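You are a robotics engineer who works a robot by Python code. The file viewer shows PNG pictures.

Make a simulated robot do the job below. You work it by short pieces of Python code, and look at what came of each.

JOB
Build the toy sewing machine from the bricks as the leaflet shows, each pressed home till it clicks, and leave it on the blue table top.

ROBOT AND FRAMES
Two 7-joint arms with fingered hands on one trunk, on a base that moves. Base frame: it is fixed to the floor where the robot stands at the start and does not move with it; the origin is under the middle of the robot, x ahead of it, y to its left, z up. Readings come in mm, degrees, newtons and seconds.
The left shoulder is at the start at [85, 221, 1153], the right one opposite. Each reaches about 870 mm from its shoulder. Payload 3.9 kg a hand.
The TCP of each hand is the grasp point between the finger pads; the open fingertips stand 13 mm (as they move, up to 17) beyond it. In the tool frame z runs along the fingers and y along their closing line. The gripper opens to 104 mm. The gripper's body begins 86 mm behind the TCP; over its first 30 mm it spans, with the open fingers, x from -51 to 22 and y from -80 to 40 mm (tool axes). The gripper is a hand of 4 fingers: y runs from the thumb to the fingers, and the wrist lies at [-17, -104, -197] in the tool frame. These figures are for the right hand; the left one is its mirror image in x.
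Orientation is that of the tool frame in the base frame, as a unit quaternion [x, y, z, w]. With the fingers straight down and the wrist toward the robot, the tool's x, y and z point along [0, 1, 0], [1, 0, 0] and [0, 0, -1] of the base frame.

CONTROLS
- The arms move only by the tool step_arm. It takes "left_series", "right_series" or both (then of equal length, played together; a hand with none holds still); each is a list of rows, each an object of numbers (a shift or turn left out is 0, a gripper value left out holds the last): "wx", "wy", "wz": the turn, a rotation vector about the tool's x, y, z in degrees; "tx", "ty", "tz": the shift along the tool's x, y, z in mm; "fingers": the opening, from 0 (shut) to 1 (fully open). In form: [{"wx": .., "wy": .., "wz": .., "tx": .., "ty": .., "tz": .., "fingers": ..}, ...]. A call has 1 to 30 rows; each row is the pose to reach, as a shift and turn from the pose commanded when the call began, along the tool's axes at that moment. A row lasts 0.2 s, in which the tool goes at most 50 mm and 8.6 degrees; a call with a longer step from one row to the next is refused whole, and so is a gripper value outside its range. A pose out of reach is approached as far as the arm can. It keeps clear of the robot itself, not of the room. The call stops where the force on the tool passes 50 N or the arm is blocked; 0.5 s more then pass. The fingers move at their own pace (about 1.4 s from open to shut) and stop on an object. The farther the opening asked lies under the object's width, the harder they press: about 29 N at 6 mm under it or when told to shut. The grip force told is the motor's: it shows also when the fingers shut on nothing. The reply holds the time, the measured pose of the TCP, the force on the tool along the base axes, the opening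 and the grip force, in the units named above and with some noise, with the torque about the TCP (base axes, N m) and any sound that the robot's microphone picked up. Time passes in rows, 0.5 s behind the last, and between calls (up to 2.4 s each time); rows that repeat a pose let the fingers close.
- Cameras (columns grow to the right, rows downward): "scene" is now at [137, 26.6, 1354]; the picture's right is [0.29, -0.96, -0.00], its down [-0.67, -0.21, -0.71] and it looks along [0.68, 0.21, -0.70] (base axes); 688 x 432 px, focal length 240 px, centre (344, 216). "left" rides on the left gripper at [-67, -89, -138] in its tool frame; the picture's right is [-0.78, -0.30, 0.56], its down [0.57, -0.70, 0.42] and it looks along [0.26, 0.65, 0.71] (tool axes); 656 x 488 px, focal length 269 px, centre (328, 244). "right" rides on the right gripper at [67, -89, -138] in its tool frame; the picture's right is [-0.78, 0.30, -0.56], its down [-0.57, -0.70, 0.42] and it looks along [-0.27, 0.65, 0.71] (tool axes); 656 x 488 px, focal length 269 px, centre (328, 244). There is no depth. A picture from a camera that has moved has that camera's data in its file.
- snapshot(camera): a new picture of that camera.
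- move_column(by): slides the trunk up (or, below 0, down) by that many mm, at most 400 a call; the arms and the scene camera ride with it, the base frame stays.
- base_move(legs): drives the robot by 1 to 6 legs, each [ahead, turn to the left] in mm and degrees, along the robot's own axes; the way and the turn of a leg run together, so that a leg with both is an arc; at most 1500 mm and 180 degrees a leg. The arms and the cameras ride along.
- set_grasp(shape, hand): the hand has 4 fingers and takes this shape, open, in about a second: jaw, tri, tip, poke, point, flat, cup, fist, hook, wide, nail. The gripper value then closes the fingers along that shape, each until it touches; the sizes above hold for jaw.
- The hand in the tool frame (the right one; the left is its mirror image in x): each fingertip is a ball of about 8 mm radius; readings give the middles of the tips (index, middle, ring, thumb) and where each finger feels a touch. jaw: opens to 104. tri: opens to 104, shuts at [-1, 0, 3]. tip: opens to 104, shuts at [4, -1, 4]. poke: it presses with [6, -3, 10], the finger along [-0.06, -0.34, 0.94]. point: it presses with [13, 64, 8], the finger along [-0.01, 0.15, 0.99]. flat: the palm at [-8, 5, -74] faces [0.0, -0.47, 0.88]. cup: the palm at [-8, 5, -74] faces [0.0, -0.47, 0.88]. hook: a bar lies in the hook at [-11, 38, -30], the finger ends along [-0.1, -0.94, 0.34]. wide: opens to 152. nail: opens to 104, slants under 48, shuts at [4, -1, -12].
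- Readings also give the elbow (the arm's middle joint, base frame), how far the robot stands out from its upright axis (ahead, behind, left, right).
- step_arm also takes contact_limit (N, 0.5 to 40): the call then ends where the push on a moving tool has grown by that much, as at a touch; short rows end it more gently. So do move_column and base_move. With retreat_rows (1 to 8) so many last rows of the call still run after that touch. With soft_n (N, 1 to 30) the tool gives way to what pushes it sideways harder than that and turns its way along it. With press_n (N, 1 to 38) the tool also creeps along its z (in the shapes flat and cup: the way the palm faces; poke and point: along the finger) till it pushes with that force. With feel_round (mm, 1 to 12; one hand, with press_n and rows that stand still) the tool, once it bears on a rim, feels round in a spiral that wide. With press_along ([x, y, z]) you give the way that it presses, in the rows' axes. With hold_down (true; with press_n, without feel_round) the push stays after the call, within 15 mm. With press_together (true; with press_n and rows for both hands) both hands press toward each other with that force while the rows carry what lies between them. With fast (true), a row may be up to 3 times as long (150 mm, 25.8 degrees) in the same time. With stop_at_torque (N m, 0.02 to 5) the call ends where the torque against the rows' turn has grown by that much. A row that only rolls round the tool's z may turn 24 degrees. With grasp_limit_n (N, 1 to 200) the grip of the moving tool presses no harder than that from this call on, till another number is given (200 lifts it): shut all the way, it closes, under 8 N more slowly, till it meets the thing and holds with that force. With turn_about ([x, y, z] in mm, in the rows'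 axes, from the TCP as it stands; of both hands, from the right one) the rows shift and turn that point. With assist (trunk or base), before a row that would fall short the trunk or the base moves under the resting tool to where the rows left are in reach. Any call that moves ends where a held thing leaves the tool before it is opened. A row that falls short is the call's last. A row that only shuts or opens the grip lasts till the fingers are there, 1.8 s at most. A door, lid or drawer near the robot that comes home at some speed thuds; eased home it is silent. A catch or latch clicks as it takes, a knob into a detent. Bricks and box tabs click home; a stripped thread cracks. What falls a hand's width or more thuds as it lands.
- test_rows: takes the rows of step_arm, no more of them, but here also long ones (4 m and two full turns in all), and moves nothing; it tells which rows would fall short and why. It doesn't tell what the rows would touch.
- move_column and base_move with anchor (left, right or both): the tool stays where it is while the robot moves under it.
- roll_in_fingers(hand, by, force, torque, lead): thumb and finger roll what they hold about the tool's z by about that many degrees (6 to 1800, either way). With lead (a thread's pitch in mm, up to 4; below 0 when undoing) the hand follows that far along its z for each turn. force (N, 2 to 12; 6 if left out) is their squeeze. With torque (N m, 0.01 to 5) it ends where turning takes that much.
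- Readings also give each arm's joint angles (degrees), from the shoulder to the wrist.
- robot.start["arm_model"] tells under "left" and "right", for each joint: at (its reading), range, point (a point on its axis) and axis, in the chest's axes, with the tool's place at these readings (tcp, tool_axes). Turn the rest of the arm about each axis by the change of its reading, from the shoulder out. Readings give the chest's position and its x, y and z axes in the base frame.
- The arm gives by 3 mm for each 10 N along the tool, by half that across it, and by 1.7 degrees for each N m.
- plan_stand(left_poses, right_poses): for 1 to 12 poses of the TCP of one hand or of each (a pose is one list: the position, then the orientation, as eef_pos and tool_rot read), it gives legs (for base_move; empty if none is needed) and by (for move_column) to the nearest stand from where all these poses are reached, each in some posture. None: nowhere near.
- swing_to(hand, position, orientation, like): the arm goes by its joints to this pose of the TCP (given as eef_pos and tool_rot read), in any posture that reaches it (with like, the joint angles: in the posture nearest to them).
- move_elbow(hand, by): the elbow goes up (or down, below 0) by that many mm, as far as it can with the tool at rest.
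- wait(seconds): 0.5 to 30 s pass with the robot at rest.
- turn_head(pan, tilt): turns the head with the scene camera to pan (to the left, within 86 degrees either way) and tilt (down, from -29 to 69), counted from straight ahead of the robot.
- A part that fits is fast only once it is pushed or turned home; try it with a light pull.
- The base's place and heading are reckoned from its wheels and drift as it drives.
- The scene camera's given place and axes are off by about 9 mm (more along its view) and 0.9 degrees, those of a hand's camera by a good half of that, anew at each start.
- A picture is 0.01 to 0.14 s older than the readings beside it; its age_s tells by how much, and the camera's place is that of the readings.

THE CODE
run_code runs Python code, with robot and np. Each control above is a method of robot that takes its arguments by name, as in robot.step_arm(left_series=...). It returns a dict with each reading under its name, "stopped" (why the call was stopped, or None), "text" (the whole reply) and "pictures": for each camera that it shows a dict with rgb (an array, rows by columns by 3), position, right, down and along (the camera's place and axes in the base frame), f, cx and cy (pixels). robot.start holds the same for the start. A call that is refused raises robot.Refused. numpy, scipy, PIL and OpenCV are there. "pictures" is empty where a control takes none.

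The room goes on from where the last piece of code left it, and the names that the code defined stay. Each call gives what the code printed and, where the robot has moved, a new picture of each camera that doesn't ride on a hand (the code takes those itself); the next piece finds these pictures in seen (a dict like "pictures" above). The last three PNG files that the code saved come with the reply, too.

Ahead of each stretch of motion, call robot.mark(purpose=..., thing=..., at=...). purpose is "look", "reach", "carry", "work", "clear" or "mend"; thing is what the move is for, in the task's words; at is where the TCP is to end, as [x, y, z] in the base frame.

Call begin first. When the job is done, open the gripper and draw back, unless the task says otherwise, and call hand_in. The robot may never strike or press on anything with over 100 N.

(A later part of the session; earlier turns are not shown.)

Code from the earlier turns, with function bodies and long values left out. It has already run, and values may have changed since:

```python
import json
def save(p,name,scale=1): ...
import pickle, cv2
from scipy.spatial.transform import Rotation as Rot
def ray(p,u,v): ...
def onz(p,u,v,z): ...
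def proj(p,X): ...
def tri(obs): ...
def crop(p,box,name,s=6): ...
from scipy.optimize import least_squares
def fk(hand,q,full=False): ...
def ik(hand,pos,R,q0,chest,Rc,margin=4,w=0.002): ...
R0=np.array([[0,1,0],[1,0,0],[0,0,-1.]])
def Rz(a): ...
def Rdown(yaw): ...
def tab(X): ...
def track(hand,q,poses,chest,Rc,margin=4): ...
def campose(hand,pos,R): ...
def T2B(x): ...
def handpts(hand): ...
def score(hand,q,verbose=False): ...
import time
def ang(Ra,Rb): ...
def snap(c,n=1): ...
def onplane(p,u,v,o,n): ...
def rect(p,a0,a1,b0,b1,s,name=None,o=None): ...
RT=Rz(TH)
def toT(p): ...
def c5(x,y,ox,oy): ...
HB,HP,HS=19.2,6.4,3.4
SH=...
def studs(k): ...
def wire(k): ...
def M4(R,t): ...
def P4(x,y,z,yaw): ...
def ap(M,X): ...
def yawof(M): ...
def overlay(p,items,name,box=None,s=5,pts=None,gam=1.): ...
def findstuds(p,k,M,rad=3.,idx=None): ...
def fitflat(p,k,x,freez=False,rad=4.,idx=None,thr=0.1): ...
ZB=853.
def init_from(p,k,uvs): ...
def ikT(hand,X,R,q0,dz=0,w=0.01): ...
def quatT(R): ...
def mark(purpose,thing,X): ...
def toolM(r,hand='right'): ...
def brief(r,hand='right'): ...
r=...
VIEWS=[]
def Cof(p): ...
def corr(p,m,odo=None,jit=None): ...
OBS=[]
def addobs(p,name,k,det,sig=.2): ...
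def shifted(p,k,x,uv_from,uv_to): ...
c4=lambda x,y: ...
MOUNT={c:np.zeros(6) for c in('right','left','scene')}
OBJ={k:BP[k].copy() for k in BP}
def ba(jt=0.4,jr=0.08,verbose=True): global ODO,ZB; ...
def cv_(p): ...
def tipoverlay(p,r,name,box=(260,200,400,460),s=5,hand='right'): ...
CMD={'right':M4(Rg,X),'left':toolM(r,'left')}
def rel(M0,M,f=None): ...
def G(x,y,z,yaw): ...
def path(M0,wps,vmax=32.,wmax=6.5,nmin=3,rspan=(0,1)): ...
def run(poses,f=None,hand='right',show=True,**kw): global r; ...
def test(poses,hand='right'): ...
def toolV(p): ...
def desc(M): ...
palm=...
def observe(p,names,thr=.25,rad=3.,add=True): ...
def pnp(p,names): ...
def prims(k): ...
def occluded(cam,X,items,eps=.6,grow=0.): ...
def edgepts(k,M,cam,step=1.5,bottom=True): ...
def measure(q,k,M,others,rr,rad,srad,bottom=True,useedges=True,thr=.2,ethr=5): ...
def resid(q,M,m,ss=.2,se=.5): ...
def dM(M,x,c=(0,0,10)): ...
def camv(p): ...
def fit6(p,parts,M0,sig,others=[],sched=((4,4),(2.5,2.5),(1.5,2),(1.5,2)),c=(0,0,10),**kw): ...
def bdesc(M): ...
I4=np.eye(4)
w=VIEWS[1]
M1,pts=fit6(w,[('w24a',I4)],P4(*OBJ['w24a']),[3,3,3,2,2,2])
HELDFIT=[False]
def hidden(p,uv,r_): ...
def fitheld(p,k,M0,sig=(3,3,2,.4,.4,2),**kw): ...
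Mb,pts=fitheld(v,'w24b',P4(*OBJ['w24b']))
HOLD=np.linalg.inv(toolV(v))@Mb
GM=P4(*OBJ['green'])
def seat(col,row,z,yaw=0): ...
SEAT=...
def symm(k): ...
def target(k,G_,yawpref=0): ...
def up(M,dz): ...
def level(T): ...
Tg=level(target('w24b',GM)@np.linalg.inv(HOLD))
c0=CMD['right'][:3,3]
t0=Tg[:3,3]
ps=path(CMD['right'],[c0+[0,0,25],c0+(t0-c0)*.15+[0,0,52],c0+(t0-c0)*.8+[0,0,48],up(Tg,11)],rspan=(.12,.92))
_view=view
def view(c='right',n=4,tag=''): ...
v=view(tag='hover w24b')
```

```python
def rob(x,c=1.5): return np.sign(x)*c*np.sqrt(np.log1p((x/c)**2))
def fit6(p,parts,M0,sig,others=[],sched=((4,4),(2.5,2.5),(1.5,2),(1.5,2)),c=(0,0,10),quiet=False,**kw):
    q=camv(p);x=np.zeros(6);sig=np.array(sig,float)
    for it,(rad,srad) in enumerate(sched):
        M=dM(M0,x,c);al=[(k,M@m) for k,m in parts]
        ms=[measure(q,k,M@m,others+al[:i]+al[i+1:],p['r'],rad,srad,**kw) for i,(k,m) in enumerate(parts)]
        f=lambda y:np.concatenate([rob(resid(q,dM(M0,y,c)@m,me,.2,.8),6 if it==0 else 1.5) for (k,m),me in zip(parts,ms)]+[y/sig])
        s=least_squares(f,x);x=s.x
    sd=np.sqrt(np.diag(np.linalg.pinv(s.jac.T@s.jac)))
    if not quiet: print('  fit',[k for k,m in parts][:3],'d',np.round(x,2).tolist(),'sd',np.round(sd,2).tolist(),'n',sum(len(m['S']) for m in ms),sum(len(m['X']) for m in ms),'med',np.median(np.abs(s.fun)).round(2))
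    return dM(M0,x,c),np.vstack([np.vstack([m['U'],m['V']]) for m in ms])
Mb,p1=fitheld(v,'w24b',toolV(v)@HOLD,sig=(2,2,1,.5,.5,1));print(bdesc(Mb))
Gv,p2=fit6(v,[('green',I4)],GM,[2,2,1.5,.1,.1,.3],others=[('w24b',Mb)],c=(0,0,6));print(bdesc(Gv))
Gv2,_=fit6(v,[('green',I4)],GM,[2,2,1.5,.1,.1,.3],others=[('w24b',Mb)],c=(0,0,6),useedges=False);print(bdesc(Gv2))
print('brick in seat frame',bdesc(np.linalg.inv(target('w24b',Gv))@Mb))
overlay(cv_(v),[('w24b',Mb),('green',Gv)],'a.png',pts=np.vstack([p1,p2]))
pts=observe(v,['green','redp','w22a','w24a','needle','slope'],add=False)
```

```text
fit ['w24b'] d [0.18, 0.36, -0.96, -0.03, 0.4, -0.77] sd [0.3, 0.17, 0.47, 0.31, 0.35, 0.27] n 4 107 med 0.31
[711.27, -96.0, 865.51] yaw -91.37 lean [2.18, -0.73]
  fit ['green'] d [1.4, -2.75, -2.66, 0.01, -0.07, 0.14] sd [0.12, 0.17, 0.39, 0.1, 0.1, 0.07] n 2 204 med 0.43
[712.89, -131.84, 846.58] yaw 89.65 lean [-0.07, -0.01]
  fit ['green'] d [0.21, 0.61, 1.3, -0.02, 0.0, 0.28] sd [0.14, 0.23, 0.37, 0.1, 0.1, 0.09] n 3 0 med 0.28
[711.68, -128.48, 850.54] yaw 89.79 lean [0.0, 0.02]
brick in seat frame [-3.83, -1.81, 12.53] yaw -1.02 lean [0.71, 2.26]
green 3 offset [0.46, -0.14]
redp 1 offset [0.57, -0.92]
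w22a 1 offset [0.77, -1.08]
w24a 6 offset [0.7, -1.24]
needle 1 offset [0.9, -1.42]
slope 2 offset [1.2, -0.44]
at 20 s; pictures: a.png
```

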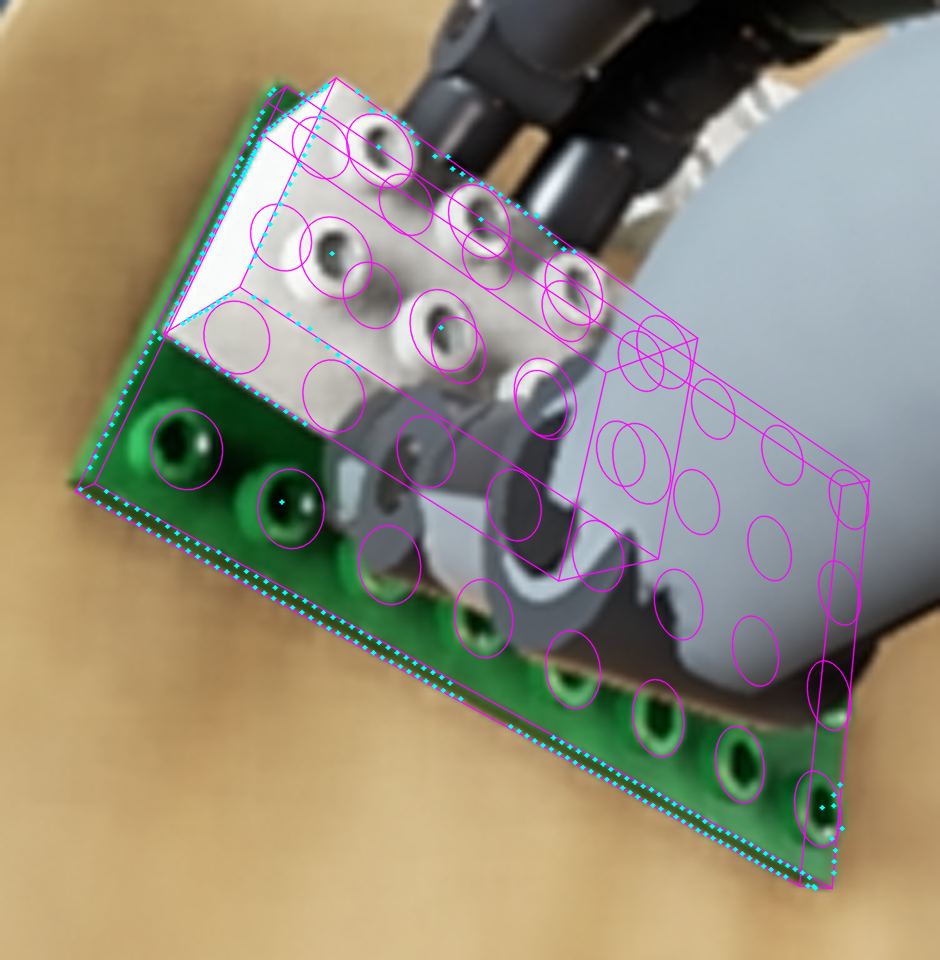

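```python
palm=np.array([(412,200),(425,172),(700,265),(700,520),(590,490),(480,335),(440,350),(413,374),(402,389),(380,385),(340,372),(334,340),(352,322),(378,275),(410,245)],np.float32)
pts=observe(v,['green','redp','w22a','w24a','needle','slope'],add=True)
x,sd=ba(jt=.8)
GM=P4(*OBJ['green']);print(bdesc(GM))
Gv,p2=fit6(v,[('green',I4)],GM,[2,2,1.,.05,.05,.1],others=[('w24b',Mb)],c=(0,0,6),useedges=False,sched=((2,3),(2,2)));print(bdesc(Gv))
print('pnp',np.round(pnp(v,['green','redp','w22a','w24a','needle','slope']),2).tolist())
Mb,p1=fitheld(v,'w24b',level(toolV(v)@HOLD@M4(R0,[0,0,0]))@M4(R0,[0,0,0]),sig=(2,2,1,1,1,1));print(bdesc(Mb))
print('brick in seat frame',bdesc(np.linalg.inv(target('w24b',Gv))@Mb))
overlay(cv_(v),[('green',Gv)],'a.png',pts=p2)
overlay(cv_(v),[('w24b',Mb)],'b.png',pts=p1)
```

```text
green 5 offset [0.54, -0.67]
redp 1 offset [0.57, -0.92]
w22a 1 offset [0.77, -1.08]
w24a 6 offset [0.7, -1.24]
needle 1 offset [0.9, -1.42]
slope 2 offset [1.2, -0.44]
mount [-0.87 -3.42  8.28 -0.17  0.04 -0.15] sd [0.77 1.06 1.01 0.15 0.11 0.18]
left [ 0.  0. -0.  0. -0. -0.] odo [ 3.3  -1.23  0.08] ZB 849.25 0.99 rms 0.69
jit [0.95 0.73 1.04 0.07 0.05 0.06]
[712.0, -129.31, 849.25] yaw 89.50 lean [0.0, 0.0]
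  fit ['green'] d [-0.12, 0.46, 0.79, -0.01, 0.0, 0.1] sd [0.12, 0.2, 0.27, 0.05, 0.05, 0.07] n 5 0 med 0.28
[711.89, -128.85, 850.04] yaw 89.59 lean [0.0, 0.01]
pnp [-0.12, 0.02, -0.26, -0.0, -0.01, -0.01]
  fit ['w24b'] d [0.51, 0.1, -0.73, 0.31, 2.13, -0.86] sd [0.25, 0.15, 0.37, 0.33, 0.43, 0.22] n 5 109 med 0.31
[711.3, -96.21, 865.75] yaw -91.46 lean [2.12, -0.33]
brick in seat frame [-0.64, -0.82, 9.32] yaw -1.05 lean [0.32, 2.12]
at 20 s; pictures: a.png, b.png
```

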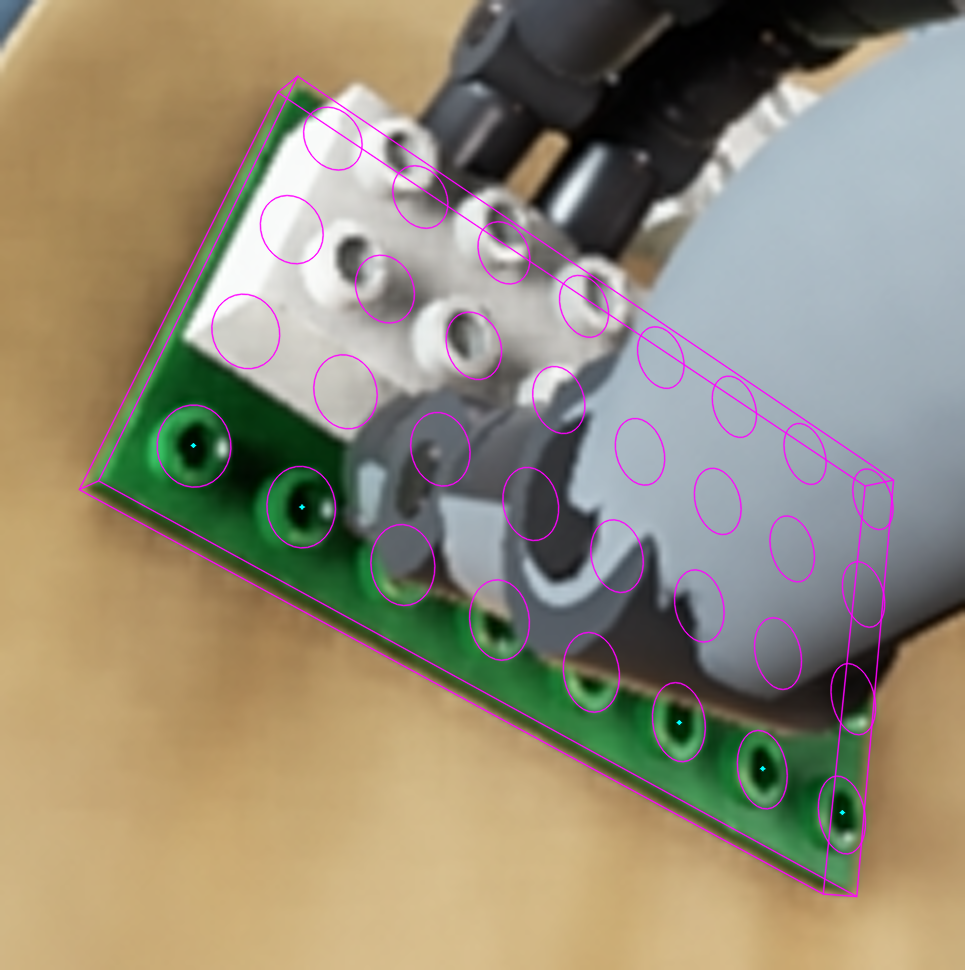

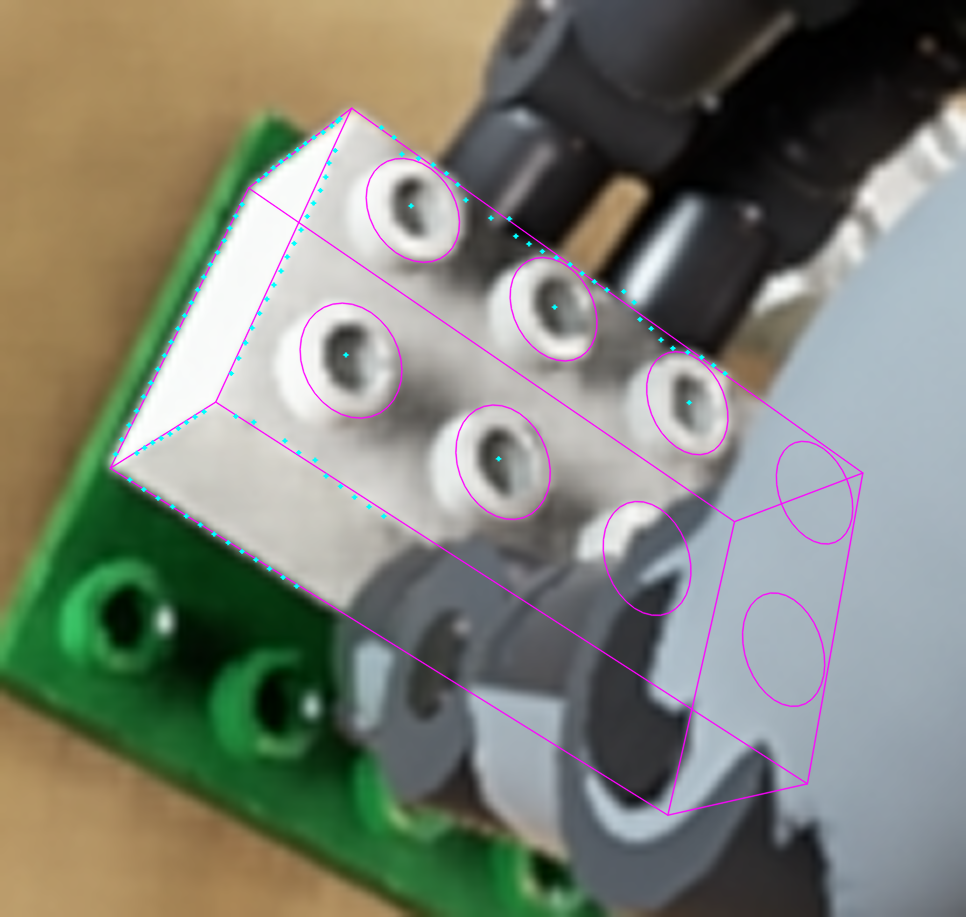

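```python
def aim(k,v,Gv,Mb,leanfac=.5):
    """tool pose (in commanded terms) that puts the held brick on its seat"""
    Tt=target(k,Gv);D=Tt@np.linalg.inv(Mb);rv=Rot.from_matrix(D[:3,:3]).as_rotvec();rv[:2]*=leanfac
    R=Rot.from_rotvec(rv).as_matrix();D=M4(R,Tt[:3,3]-R@Mb[:3,3])
    return D@v['cmd']
Tg=aim('w24b',v,Gv,Mb);print(desc(Tg))
mark('work','white 2x4 brick',Tg[:3,3])
run(path(CMD['right'],[up(Tg,4.5)],vmax=3,nmin=2),contact_limit=4)
run([CMD['right']]*10,press_n=25)
print(r['text'])
v=view(tag='pressed w24b');print(desc(toolV(v)))
Mb2,p1=fitheld(v,'w24b',toolV(v)@HOLD,sig=(2,2,2,1,1,1));print(bdesc(Mb2))
Gv,p2=fit6(v,[('green',I4)],GM,[2,2,1.,.05,.05,1],others=[('w24b',Mb2)],c=(0,0,6),useedges=False,sched=((2,3),(2,2)));print(bdesc(Gv))
print('brick in seat frame',bdesc(np.linalg.inv(target('w24b',Gv))@Mb2))
overlay(cv_(v),[('green',Gv),('w24b',target('w24b',Gv))],'a.png',pts=p2)
```

```text
[711.74, -92.83, 874.49] yaw -0.07 tilt [1.06, -0.15]
t 20.5 stop None | tcp [711.8 -92.9 878.1] yaw -0.1 z [ 0.9 -0.3] F [-0.9 -0.6 -0.3] M [0.01, -0.01, 0.01] open 24.4 gf 28.8 q [ 49.  49. -61. 118.  29. -81.  76.]
   tips [[9.4, 19.0, 2.9], [-11.2, 19.7, 4.4], [-30.0, -4.7, -64.5], [0.6, -20.8, 2.0]]
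   > right_touch: [[8.6, 15.7, 2.7], [-10.7, 14.4, 4.1], -, [-0.2, -15.3, 2.2]]
   > right joints allow a turn about the tool's z of: [100.0, -230.0]
t 22.7 stop None | tcp [713.1 -92.3 871.5] yaw -0.18 z [1.8 0.1] F [-1.  -1.4 23.4] M [-0.04, 0.17, -0.03] open 25.2 gf 29.3 q [ 48.  49. -62. 117.  27. -80.  76.]
   tips [[9.4, 19.0, 2.9], [-10.8, 19.6, 3.1], [-30.0, -4.7, -64.5], [0.6, -20.8, 2.0]]
   > right_touch: [[8.6, 16.5, 2.9], [-11.0, 14.2, 3.1], -, [-0.2, -17.2, 4.1]]
   > right joints allow a turn about the tool's z of: [100.0, -230.0]
t: 22.7
left_eef_pos: [607.6, 405.0, 1104.0]
left_tool_rot: [0.591, 0.807, 0.0, 0.0]
left_wrist_force: [-0.1, 1.1, -0.2]
left_mean force: [-0.24, -0.11, 0.02]
left_moment: [-0.01, 0.02, -0.01]
left_opening: 103.7
left_gripper_force: 0.0
left_shape: jaw
left_fingertips: [[-12.8, 58.9, 2.5], [10.4, 59.6, 4.4], [34.9, 59.8, 0.6], [-0.3, -59.6, 0.9]]
left_joint angles: [46.6, 59.8, -17.3, 122.6, 57.9, -101.7, 49.5]
left_elbow: [259.9, 520.8, 1086.1]
right_eef_pos: [708.7, 121.5, 871.5]
right_tool_rot: [0.595, 0.803, 0.013, 0.009]
right_wrist_force: [-0.6, -1.6, 23.4]
right_mean force: [-0.87, -1.38, 17.51]
right_moment: [-0.09, 0.15, -0.03]
right_opening: 25.2
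right_gripper_force: 29.3
right_shape: tri
right_fingertips: [[9.4, 19.0, 2.9], [-10.8, 19.6, 3.1], [-30.0, -4.7, -64.5], [0.6, -20.8, 2.0]]
right_touch: [[8.6, 16.5, 2.9], [-11.0, 14.2, 3.1], -, [-0.2, -17.2, 4.1]]
right_joint angles: [47.7, 48.8, -61.6, 116.7, 27.2, -79.9, 75.8]
right_elbow: [529.6, -268.1, 1032.1]
right joints allow a turn about the tool's z of: [100.0, -230.0]
trunk travel left (down, up): [-600.0, 340.0]
robot x, y, heading: [141.0, 20.7, 17.2]
stands out: [638.0, 235.0, 519.0, 461.0]
chest position: [137.0, 20.0, 1146.7]
chest axes: [[0.9536, 0.301, 0.0029], [-0.301, 0.9536, -0.0002], [-0.0028, -0.0007, 1.0]]
head pan, tilt: [17.1, 44.6]
[712.47, -93.33, 871.71] yaw -0.20 tilt [1.77, -0.09]
  fit ['w24b'] d [-0.19, -0.09, 0.72, -0.57, -0.06, -0.72] sd [0.28, 0.16, 0.39, 0.32, 0.42, 0.22] n 5 111 med 0.33
[712.82, -98.16, 855.18] yaw -90.27 lean [-0.16, -0.14]
  fit ['green'] d [-0.81, 0.23, 1.49, -0.01, -0.0, -0.37] sd [0.12, 0.19, 0.23, 0.05, 0.05, 0.08] n 5 0 med 0.31
[711.2, -129.08, 850.74] yaw 89.13 lean [-0.0, 0.01]
brick in seat frame [1.06, 1.15, -1.95] yaw 0.60 lean [0.15, -0.15]
at 23 s; pictures: scene, a.png
```

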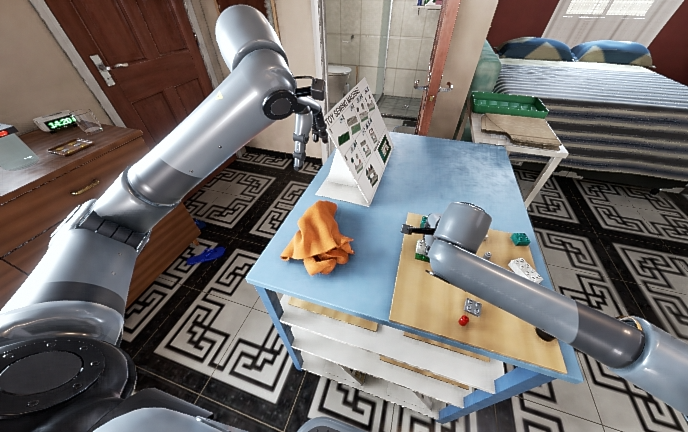

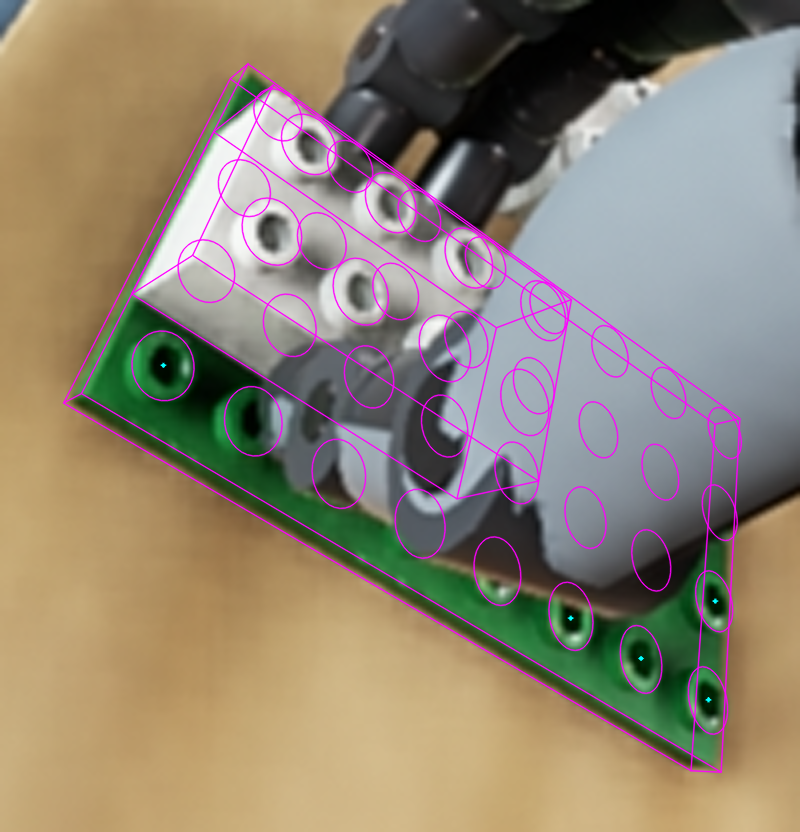

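```python
run([CMD['right']]*10,press_n=36)
print([l for l in r['text'].split('\n') if not l.startswith(('left_',))], r.keys())
v=view(tag='pressed2 w24b');print(desc(toolV(v)))
Mb2,p1=fitheld(v,'w24b',toolV(v)@HOLD,sig=(2,2,2,1,1,1));print(bdesc(Mb2))
Gv,p2=fit6(v,[('green',I4)],GM,[2,2,1.,.05,.05,1],others=[('w24b',Mb2)],c=(0,0,6),useedges=False,sched=((2,3),(2,2)));print(bdesc(Gv))
print('brick in seat frame',bdesc(np.linalg.inv(target('w24b',Gv))@Mb2))
crop(VIEWS[-2],(250,245,380,375),'a.png',7);crop(v,(250,245,380,375),'b.png',7)
```

```text
t 24.9 stop None | tcp [713.3 -92.  871.2] yaw -0.18 z [1.7 0.1] F [-2.9 -2.7 35.7] M [0.05, 0.46, -0.02] open 25.3 gf 29.2 q [ 48.  49. -61. 116.  27. -80.  76.]
   tips [[9.4, 19.0, 2.9], [-10.8, 19.6, 3.1], [-30.0, -4.7, -64.5], [-1.6, -21.2, 2.2]]
   > right_touch: [[9.9, 16.5, 3.2], [-11.2, 14.8, 2.9], -, [0.7, -19.0, 5.9]]
   > right joints allow a turn about the tool's z of: [100.0, -230.0]
['t: 24.9', 'right_eef_pos: [708.8, 121.8, 871.2]', 'right_tool_rot: [0.595, 0.803, 0.013, 0.008]', 'right_wrist_force: [-2.0, -3.4, 35.7]', 'right_mean force: [-2.03, -4.17, 34.37]', 'right_moment: [-0.09, 0.45, -0.02]', 'right_opening: 25.3', 'right_gripper_force: 29.2', 'right_shape: tri', 'right_fingertips: [[9.4, 19.0, 2.9], [-10.8, 19.6, 3.1], [-30.0, -4.7, -64.5], [-1.6, -21.2, 2.2]]', 'right_touch: [[9.9, 16.5, 3.2], [-11.2, 14.8, 2.9], -, [0.7, -19.0, 5.9]]', 'right_joint angles: [47.6, 48.6, -61.4, 116.4, 27.3, -79.7, 75.6]', 'right_elbow: [530.8, -267.7, 1032.3]', "right joints allow a turn about the tool's z of: [100.0, -230.0]", 'trunk travel left (down, up): [-600.0, 340.0]', 'robot x, y, heading: [141.0, 20.7, 17.2]', 'stands out: [637.0, 235.0, 519.0, 460.0]', 'chest position: [136.9, 20.4, 1146.6]', 'chest axes: [[0.9536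, 0.301, 0.004], [-0.301, 0.9536, -0.0001], [-0.0039, -0.0011, 1.0]]', 'head pan, tilt: [17.1, 44.6]'] dict_keys(['stopped', 'text', 't', 'left_eef_pos', 'left_tool_rot', 'left_wrist_force', 'left_mean force', 'left_moment', 'left_opening', 'left_gripper_force', 'left_shape', 'left_fingertips', 'left_joint angles', 'left_elbow', 'right_eef_pos', 'right_tool_rot', 'right_wrist_force', 'right_mean force', 'right_moment', 'right_opening', 'right_gripper_force', 'right_shape', 'right_fingertips', 'right_touch', 'right_joint angles', 'right_elbow', "right joints allow a turn about the tool's z of", 'trunk travel left (down, up)', 'robot x, y, heading', 'stands out', 'chest position', 'chest axes', 'head pan, tilt', 'pictures'])
[712.67, -93.09, 871.38] yaw -0.17 tilt [1.71, 0.03]
  fit ['w24b'] d [-0.16, -0.28, 0.73, -0.55, -0.3, -0.8] sd [0.29, 0.16, 0.42, 0.32, 0.4, 0.22] n 5 114 med 0.24
[713.07, -98.08, 854.86] yaw -90.32 lean [-0.34, -0.28]
  fit ['green'] d [-0.59, 0.23, 1.35, -0.01, -0.0, -0.39] sd [0.12, 0.19, 0.23, 0.05, 0.05, 0.08] n 5 0 med 0.34
[711.42, -129.09, 850.6] yaw 89.10 lean [-0.0, 0.01]
brick in seat frame [0.97, 1.17, -2.13] yaw 0.58 lean [0.29, -0.34]
at 25 s; pictures: scene, a.png, b.png
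```

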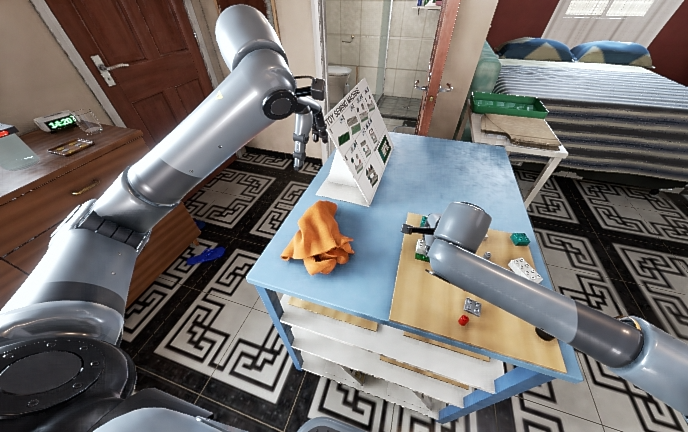

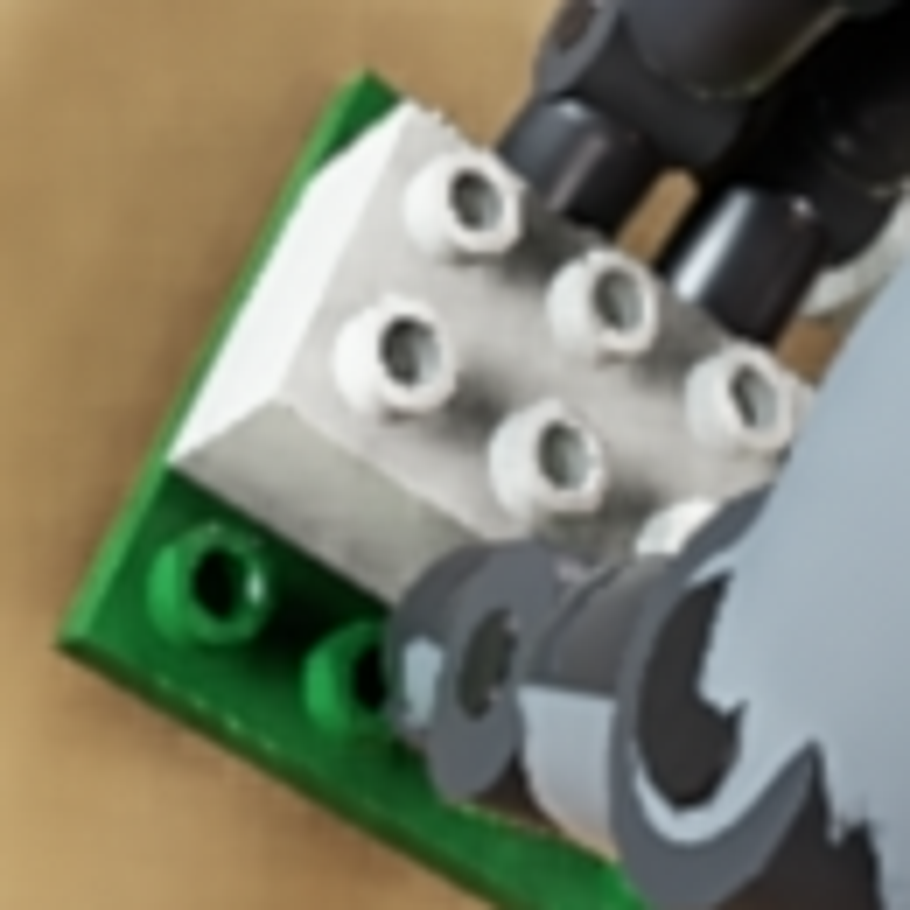

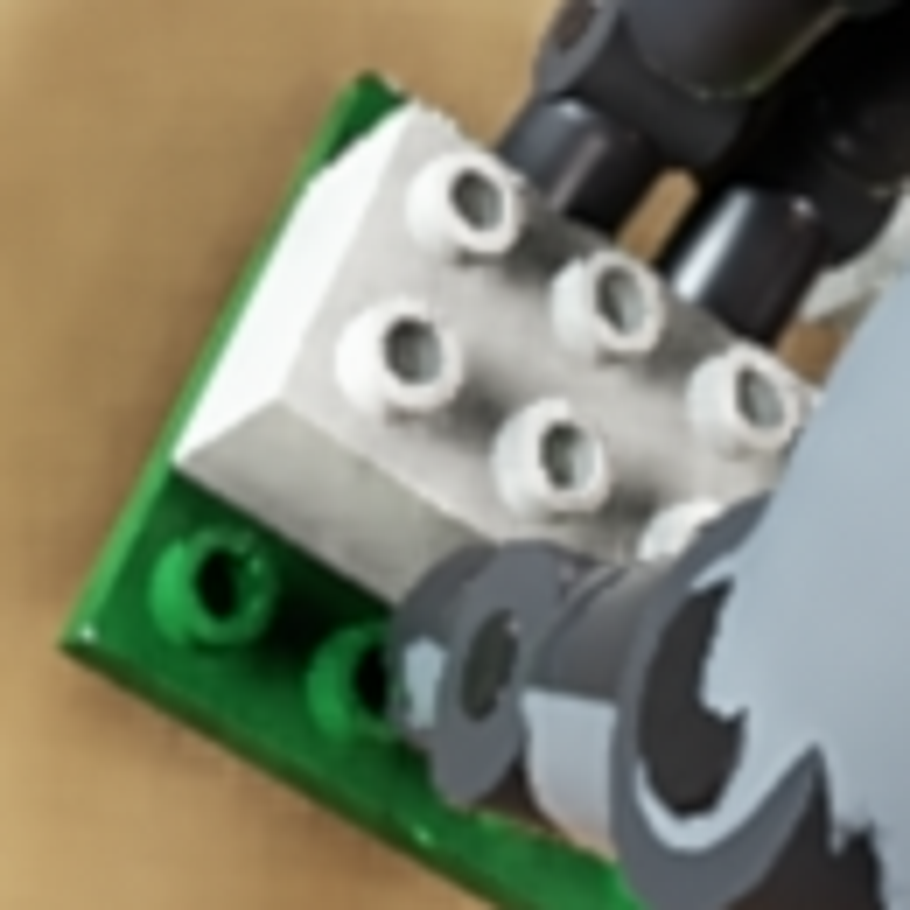

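```python
mark('mend','white 2x4 brick',CMD['right'][:3,3]+[0,0,5])
c=level(CMD['right']);c[:3,3]+=[-0.8,0,0]
run([CMD['right'],up(c,1.5),up(c,5.5)],[0.38,0.38,0.38])
v=view(tag='regrip');print(desc(toolV(v)),'|',desc(CMD['right']))
crop(v,(250,245,380,375),'b.png',7)
```

```text
t 27.8 stop None | tcp [714.3 -92.9 868.3] yaw 0.06 z [ 1.2 -0.4] F [ 1.4  0.  20.5] M [-0.09, -0.01, 0.04] open 39.7 gf 11.4 q [ 48.  48. -61. 116.  27. -80.  75.]
   tips [[8.9, 26.8, 4.1], [-11.2, 28.3, 1.5], [-29.9, -6.5, -55.8], [-0.9, -25.4, 2.6]]
   > right_touch: [[5.1, 27.5, 12.3], [-12.2, 24.2, 10.1], -, [1.7, -25.1, 10.2]]
   > right joints allow a turn about the tool's z of: [100.0, -230.0]
[714.39, -91.76, 867.6] yaw -0.02 tilt [1.23, -0.48] | [712.48, -92.0, 876.7] yaw -0.18 tilt [0.0, 0.0]
at 28 s; pictures: scene, b.png
```

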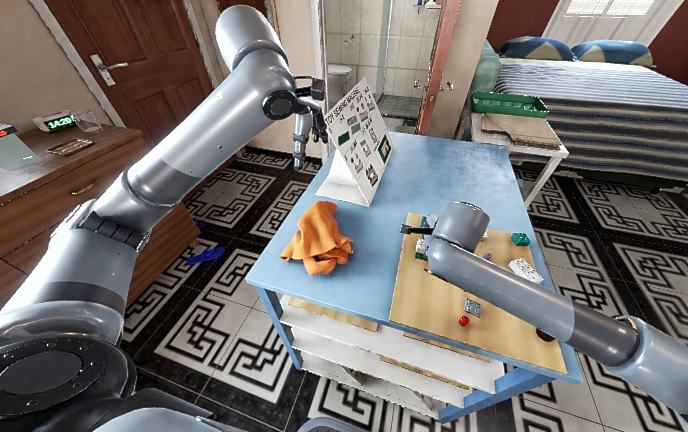

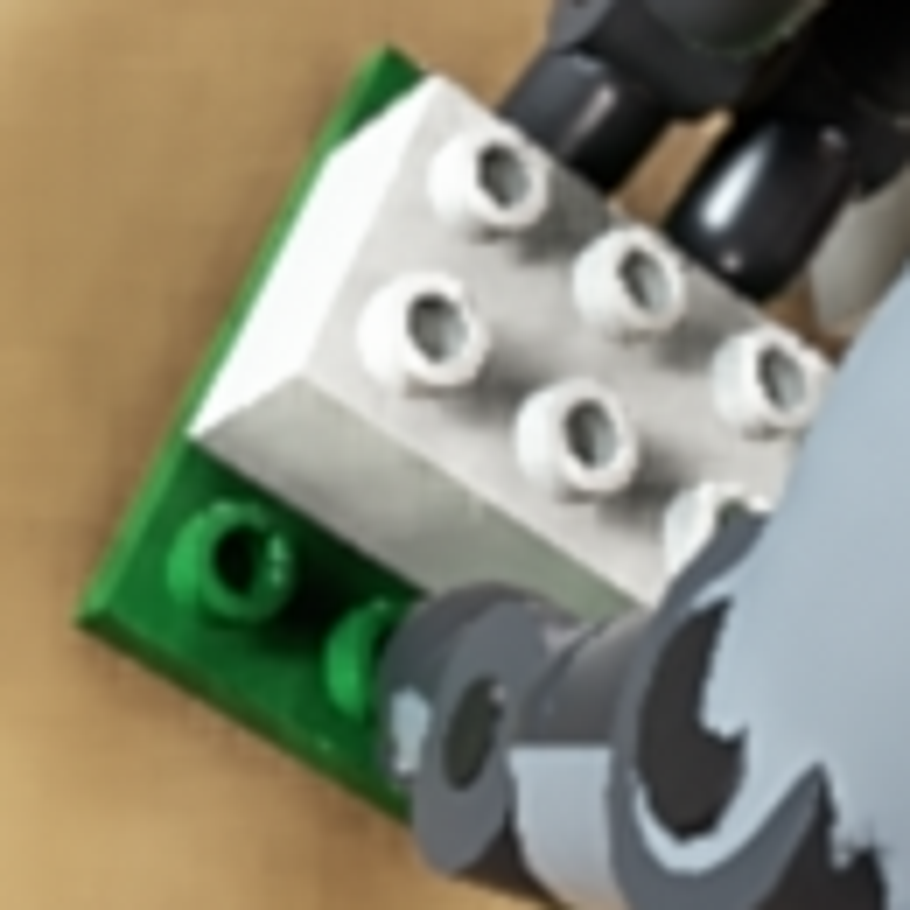

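```python
CMD['right']=toolM(r)
run([up(CMD['right'],7),up(CMD['right'],13.5)])
v=view(tag='regrip2');print(desc(toolV(v)),'|',desc(CMD['right']))
Mb2,p1=fitheld(v,'w24b',target('w24b',Gv),sig=(2,2,2,1,1,1));print(bdesc(Mb2))
Gv,p2=fit6(v,[('green',I4)],GM,[2,2,1.,.05,.05,1],others=[('w24b',Mb2)],c=(0,0,6),useedges=False,sched=((2,3),(2,2)));print(bdesc(Gv))
print('brick in seat frame',bdesc(np.linalg.inv(target('w24b',Gv))@Mb2))
crop(v,(250,245,380,375),'b.png',7)
overlay(cv_(v),[('green',Gv),('w24b',target('w24b',Gv))],'a.png',pts=p2)
```

```text
t 28.7 stop None | tcp [712.7 -93.  869. ] yaw 0.05 z [-0.3 -0.4] F [-0.  2.  3.] M [-0.05, -0.05, 0.01] open 37.7 gf 1.3 q [ 48.  48. -61. 116.  29. -81.  74.]
   tips [[9.1, 28.5, 3.2], [-10.2, 25.6, 2.6], [-29.9, -6.1, -59.4], [-0.1, -26.0, 3.9]]
   > right_touch: [[4.3, 30.7, 12.3], [-12.1, 22.2, 10.9], -, -]
   > right joints allow a turn about the tool's z of: [100.0, -230.0]
[712.1, -93.06, 868.28] yaw 0.02 tilt [-0.29, -0.36] | [714.25, -92.93, 881.8] yaw 0.06 tilt [1.17, -0.42]
  fit ['w24b'] d [3.08, -1.29, -2.66, -0.01, -0.27, 0.44] sd [0.25, 0.15, 0.35, 0.29, 0.36, 0.22] n 5 124 med 0.26
[715.05, -98.39, 854.32] yaw -90.46 lean [-0.27, 0.02]
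  fit ['green'] d [1.87, -0.15, -0.19, 0.01, 0.0, -0.51] sd [0.12, 0.19, 0.24, 0.05, 0.05, 0.08] n 4 0 med 0.18
[713.88, -129.46, 849.06] yaw 88.99 lean [0.0, -0.01]
brick in seat frame [0.91, 0.62, -1.13] yaw 0.56 lean [-0.03, -0.27]
at 29 s; pictures: scene, b.png, a.png
```

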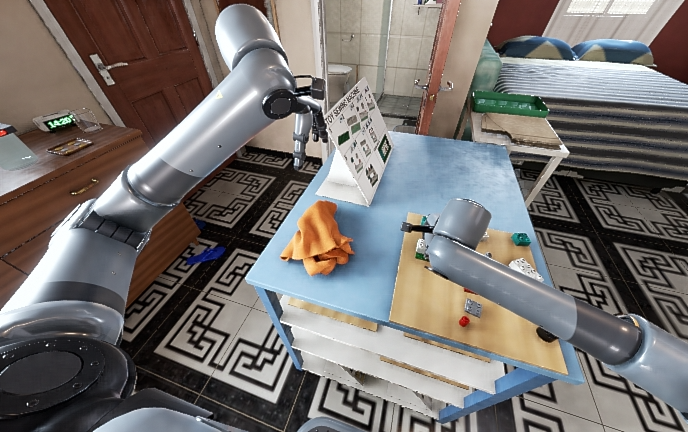

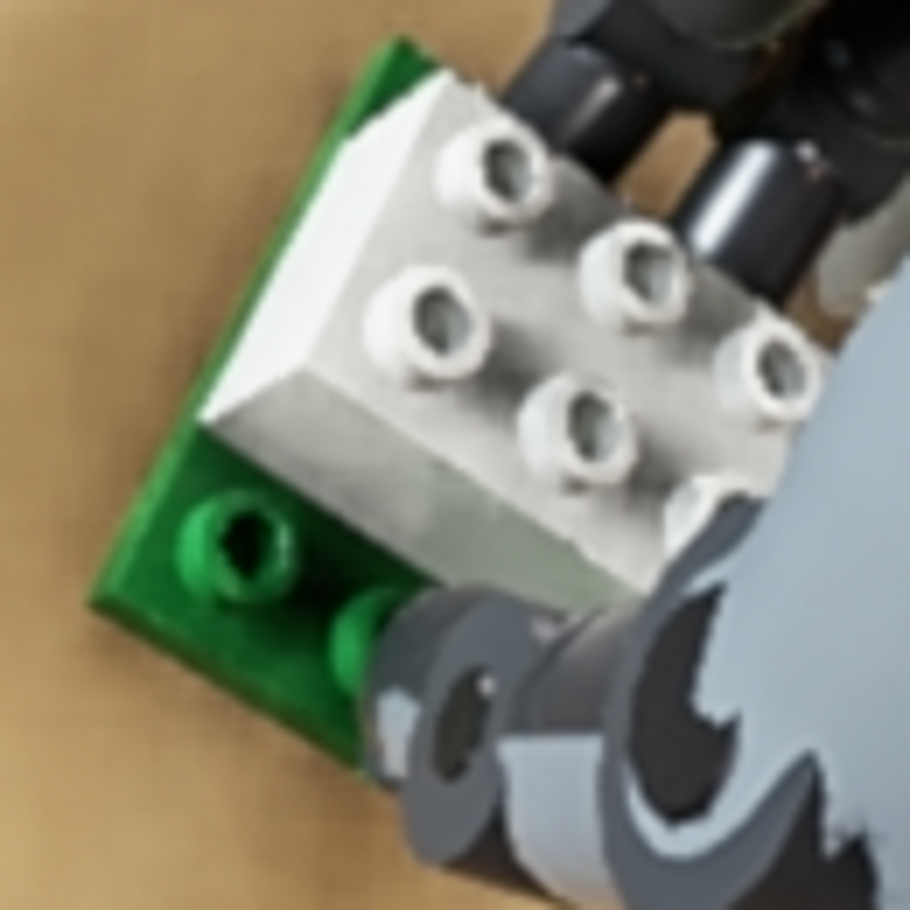

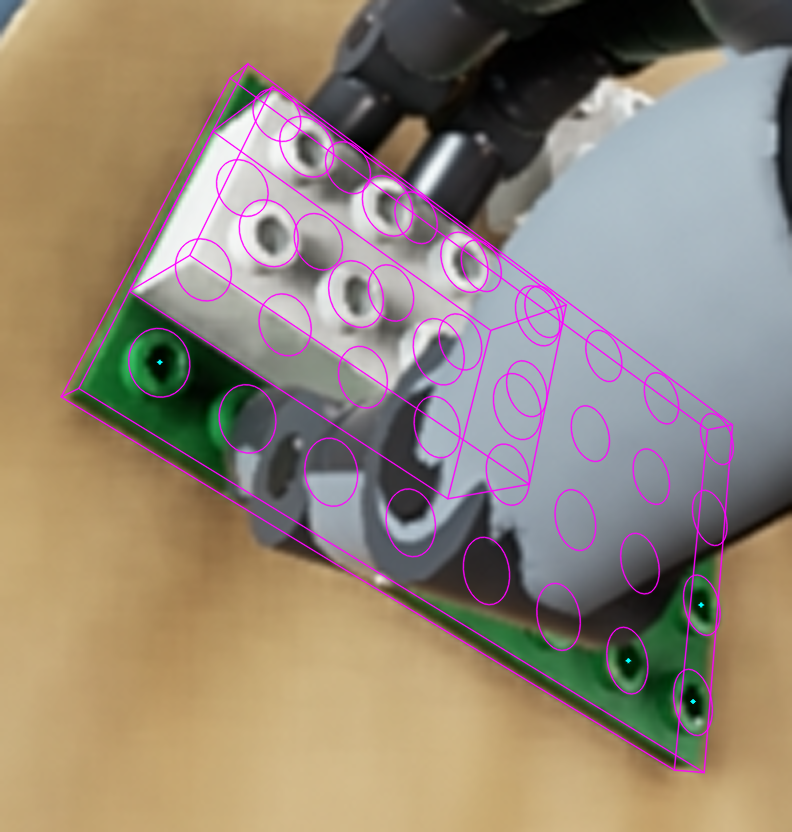

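```python
import re
def ttips(row,hand='right'):
    t=robot.test_rows(**{hand+'_series':[row]})['text']
    m=re.search(r'base frame\): (\[\[.*?\]\])',t)
    return (np.array(json.loads(m.group(1))) if m else None),t
t0=time.time()
for row in [dict(tz=0),dict(wz=180),dict(wx=180),dict(tz=1000)]:
    a,t=ttips(row);print(row,t[:400].replace('\n',' | '),time.time()-t0)
```

```text
{'tz': 0} every row is in reach | right fingertips at the last pose, as now bent (base frame): [[733.0, 137.0, 863.0], [736.0, 117.0, 865.0], [712.0, 90.0, 928.0], [683.0, 113.0, 865.0]] 0.17699527740478516
{'wz': 180} right hand would fall short: row 1 (row 1: joint 3, 5, 7 at its end (1 is at the shoulder); short by 2.0 mm and 40.0 degrees; another posture of the arm reaches the last pose; with assist the robot looks for a place from which the rows are in reach) | right fingertips at the last pose, as now bent (base frame): [[683.0, 103.0, 864.0], [680.0, 123.0, 865.0], [706.0, 151.0, 928.0], [733.0, 128.0, 865. 0.6947760581970215
{'wx': 180} right hand would fall short: row 1 (row 1: the arm is stretched; short by 1.0 mm and 114.0 degrees; the last pose is in reach with the trunk moved by -450.0 mm; with assist the robot looks for a place from which the rows are in reach) | right fingertips at the last pose, as now bent (base frame): [[678.0, 120.0, 872.0], [687.0, 102.0, 871.0], [722.0, 93.0, 808.0], [733.0, 128.0, 871.0]] 1.7418251037597656
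{'tz': 1000} right hand would fall short: row 1 (row 1: the arm is stretched; short by 593.0 mm and 0.0 degrees; no clear posture reaches the last pose from here; with assist the robot looks for a place from which the rows are in reach) | right fingertips at the last pose, as now bent (base frame): [[723.0, 129.0, -136.0], [726.0, 109.0, -135.0], [702.0, 82.0, -72.0], [673.0, 104.0, -135.0]] 3.206648349761963
at 29 s; pictures: scene
```

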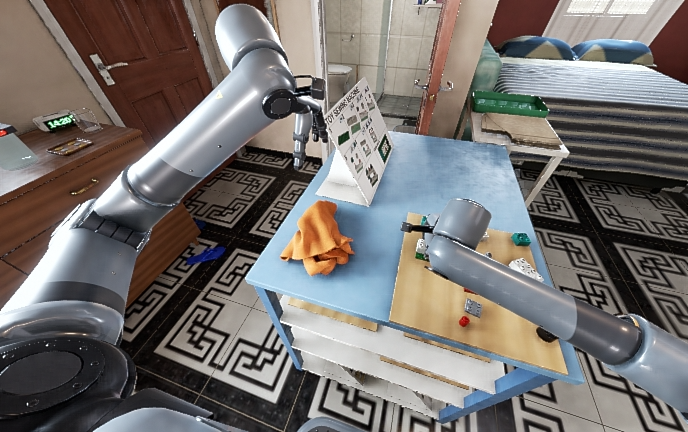

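```python
def getcmd(hand='right'):
    rows=[dict(tz=0),dict(wz=180,tx=.3,tz=.4),dict(wx=180,ty=.3,tz=-.3),dict(tz=-600.5),dict(ty=-600.3,tx=.4),dict(tx=10.25,ty=5.25,tz=-20.25),dict(tx=-10.6,ty=-5.6,tz=-10.6)]
    D=[];Y=[]
    for row in rows:
        a,t=ttips(row,hand);Y.append(a@RT);D.append(M4(Rot.from_rotvec(np.radians([row.get(k,0) for k in('wx','wy','wz')])).as_matrix(),[row.get(k,0) for k in('tx','ty','tz')]))
    M0=toolM(r,hand);F0=np.array(r[hand+'_fingertips'])
    f=lambda x:np.concatenate([(ap(dM(M0,x[:6],(0,0,0))@d,F0+x[6:].reshape(4,3))-y).ravel() for d,y in zip(D,Y)]+[x[6:]*.1])
    s=least_squares(f,np.zeros(18));return dM(M0,s.x[:6],(0,0,0))
CMD['right']=getcmd();print(desc(CMD['right']))
Tb=target('w24b',Gv);print(bdesc(Tb))
g=G(Tb[0,3]-0.3,Tb[1,3]+1.5,ZB+HP+18.3,yawof(Gv)-90);print(desc(g))
mark('work','white 2x4 brick',g[:3,3])
run([up(M4(g[:3,:3],(g[:3,3]+CMD['right'][:3,3])/2),1.5),g])
run([g],0.)
va=view(tag='before pull')
run([up(g,2.5),up(g,5)])
vb=view(tag='pull')
crop(va,(240,245,430,430),'a.png',5);crop(vb,(240,245,430,430),'b.png',5)
```

```text
[712.12, -93.44, 867.87] yaw -0.06 tilt [-0.68, -0.27]
[714.44, -97.47, 855.46] yaw -91.01 lean [0.0, -0.01]
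[714.14, -95.97, 873.95] yaw -1.01 tilt [0.0, 0.0]
t 29.4 stop stopped in row 2 (right hand): the held thing left the tool; the commanded pose is now the measured one | tcp [712.8 -94.  872.4] yaw 0.15 z [ 0.  -0.4] F [ 0.9 -0.9  3.6] M [-0.05, -0.08, -0.03] open 39.6 gf 0.1 q [ 48.  48. -60. 116.  29. -81.  74.]
   tips [[9.2, 27.4, 3.2], [-11.6, 28.3, 3.8], [-30.3, -6.9, -53.5], [-0.1, -28.7, 3.2]]
   > right_touch: [[13.4, 28.1, 12.9], [-12.4, 26.2, 13.3], -, -]
   > right joints allow a turn about the tool's z of: [100.0, -230.0]
   > stopped in row 2 (right hand): the held thing left the tool; the commanded pose is now the measured one
t 30.1 stop None | tcp [713.5 -94.3 870.8] yaw -0.84 z [-0.2  0. ] F [0.1 0.7 0.9] M [-0.02, 0.06, 0.01] open 25.7 gf 20.7 q [ 48.  48. -60. 116.  29. -82.  75.]
   tips [[9.5, 22.0, 4.3], [-11.0, 22.5, 4.5], [-30.3, -6.9, -53.5], [0.2, -25.4, 4.2]]
   > right_touch: [[8.9, 15.0, 4.2], [-12.1, 16.0, 6.7], -, [2.0, -26.8, 11.8]]
   > right joints allow a turn about the tool's z of: [100.0, -230.0]
t 31.0 stop None | tcp [714.8 -95.9 876.2] yaw -0.84 z [-0.2  0. ] F [ 0.8  0.4 -1.4] M [0.02, 0.0, -0.03] open 23.2 gf 29.0 q [ 48.  48. -60. 117.  30. -82.  75.]
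   tips [[9.1, 21.2, 4.1], [-10.5, 20.8, 3.6], [-30.0, -6.8, -61.7], [-0.5, -21.1, 2.9]]
   > right_touch: [[9.2, 15.9, 2.8], [-11.4, 15.5, 4.6], -, [-1.4, -16.2, 2.9]]
   > right joints allow a turn about the tool's z of: [100.0, -230.0]
at 31 s; pictures: scene, a.png, b.png
```

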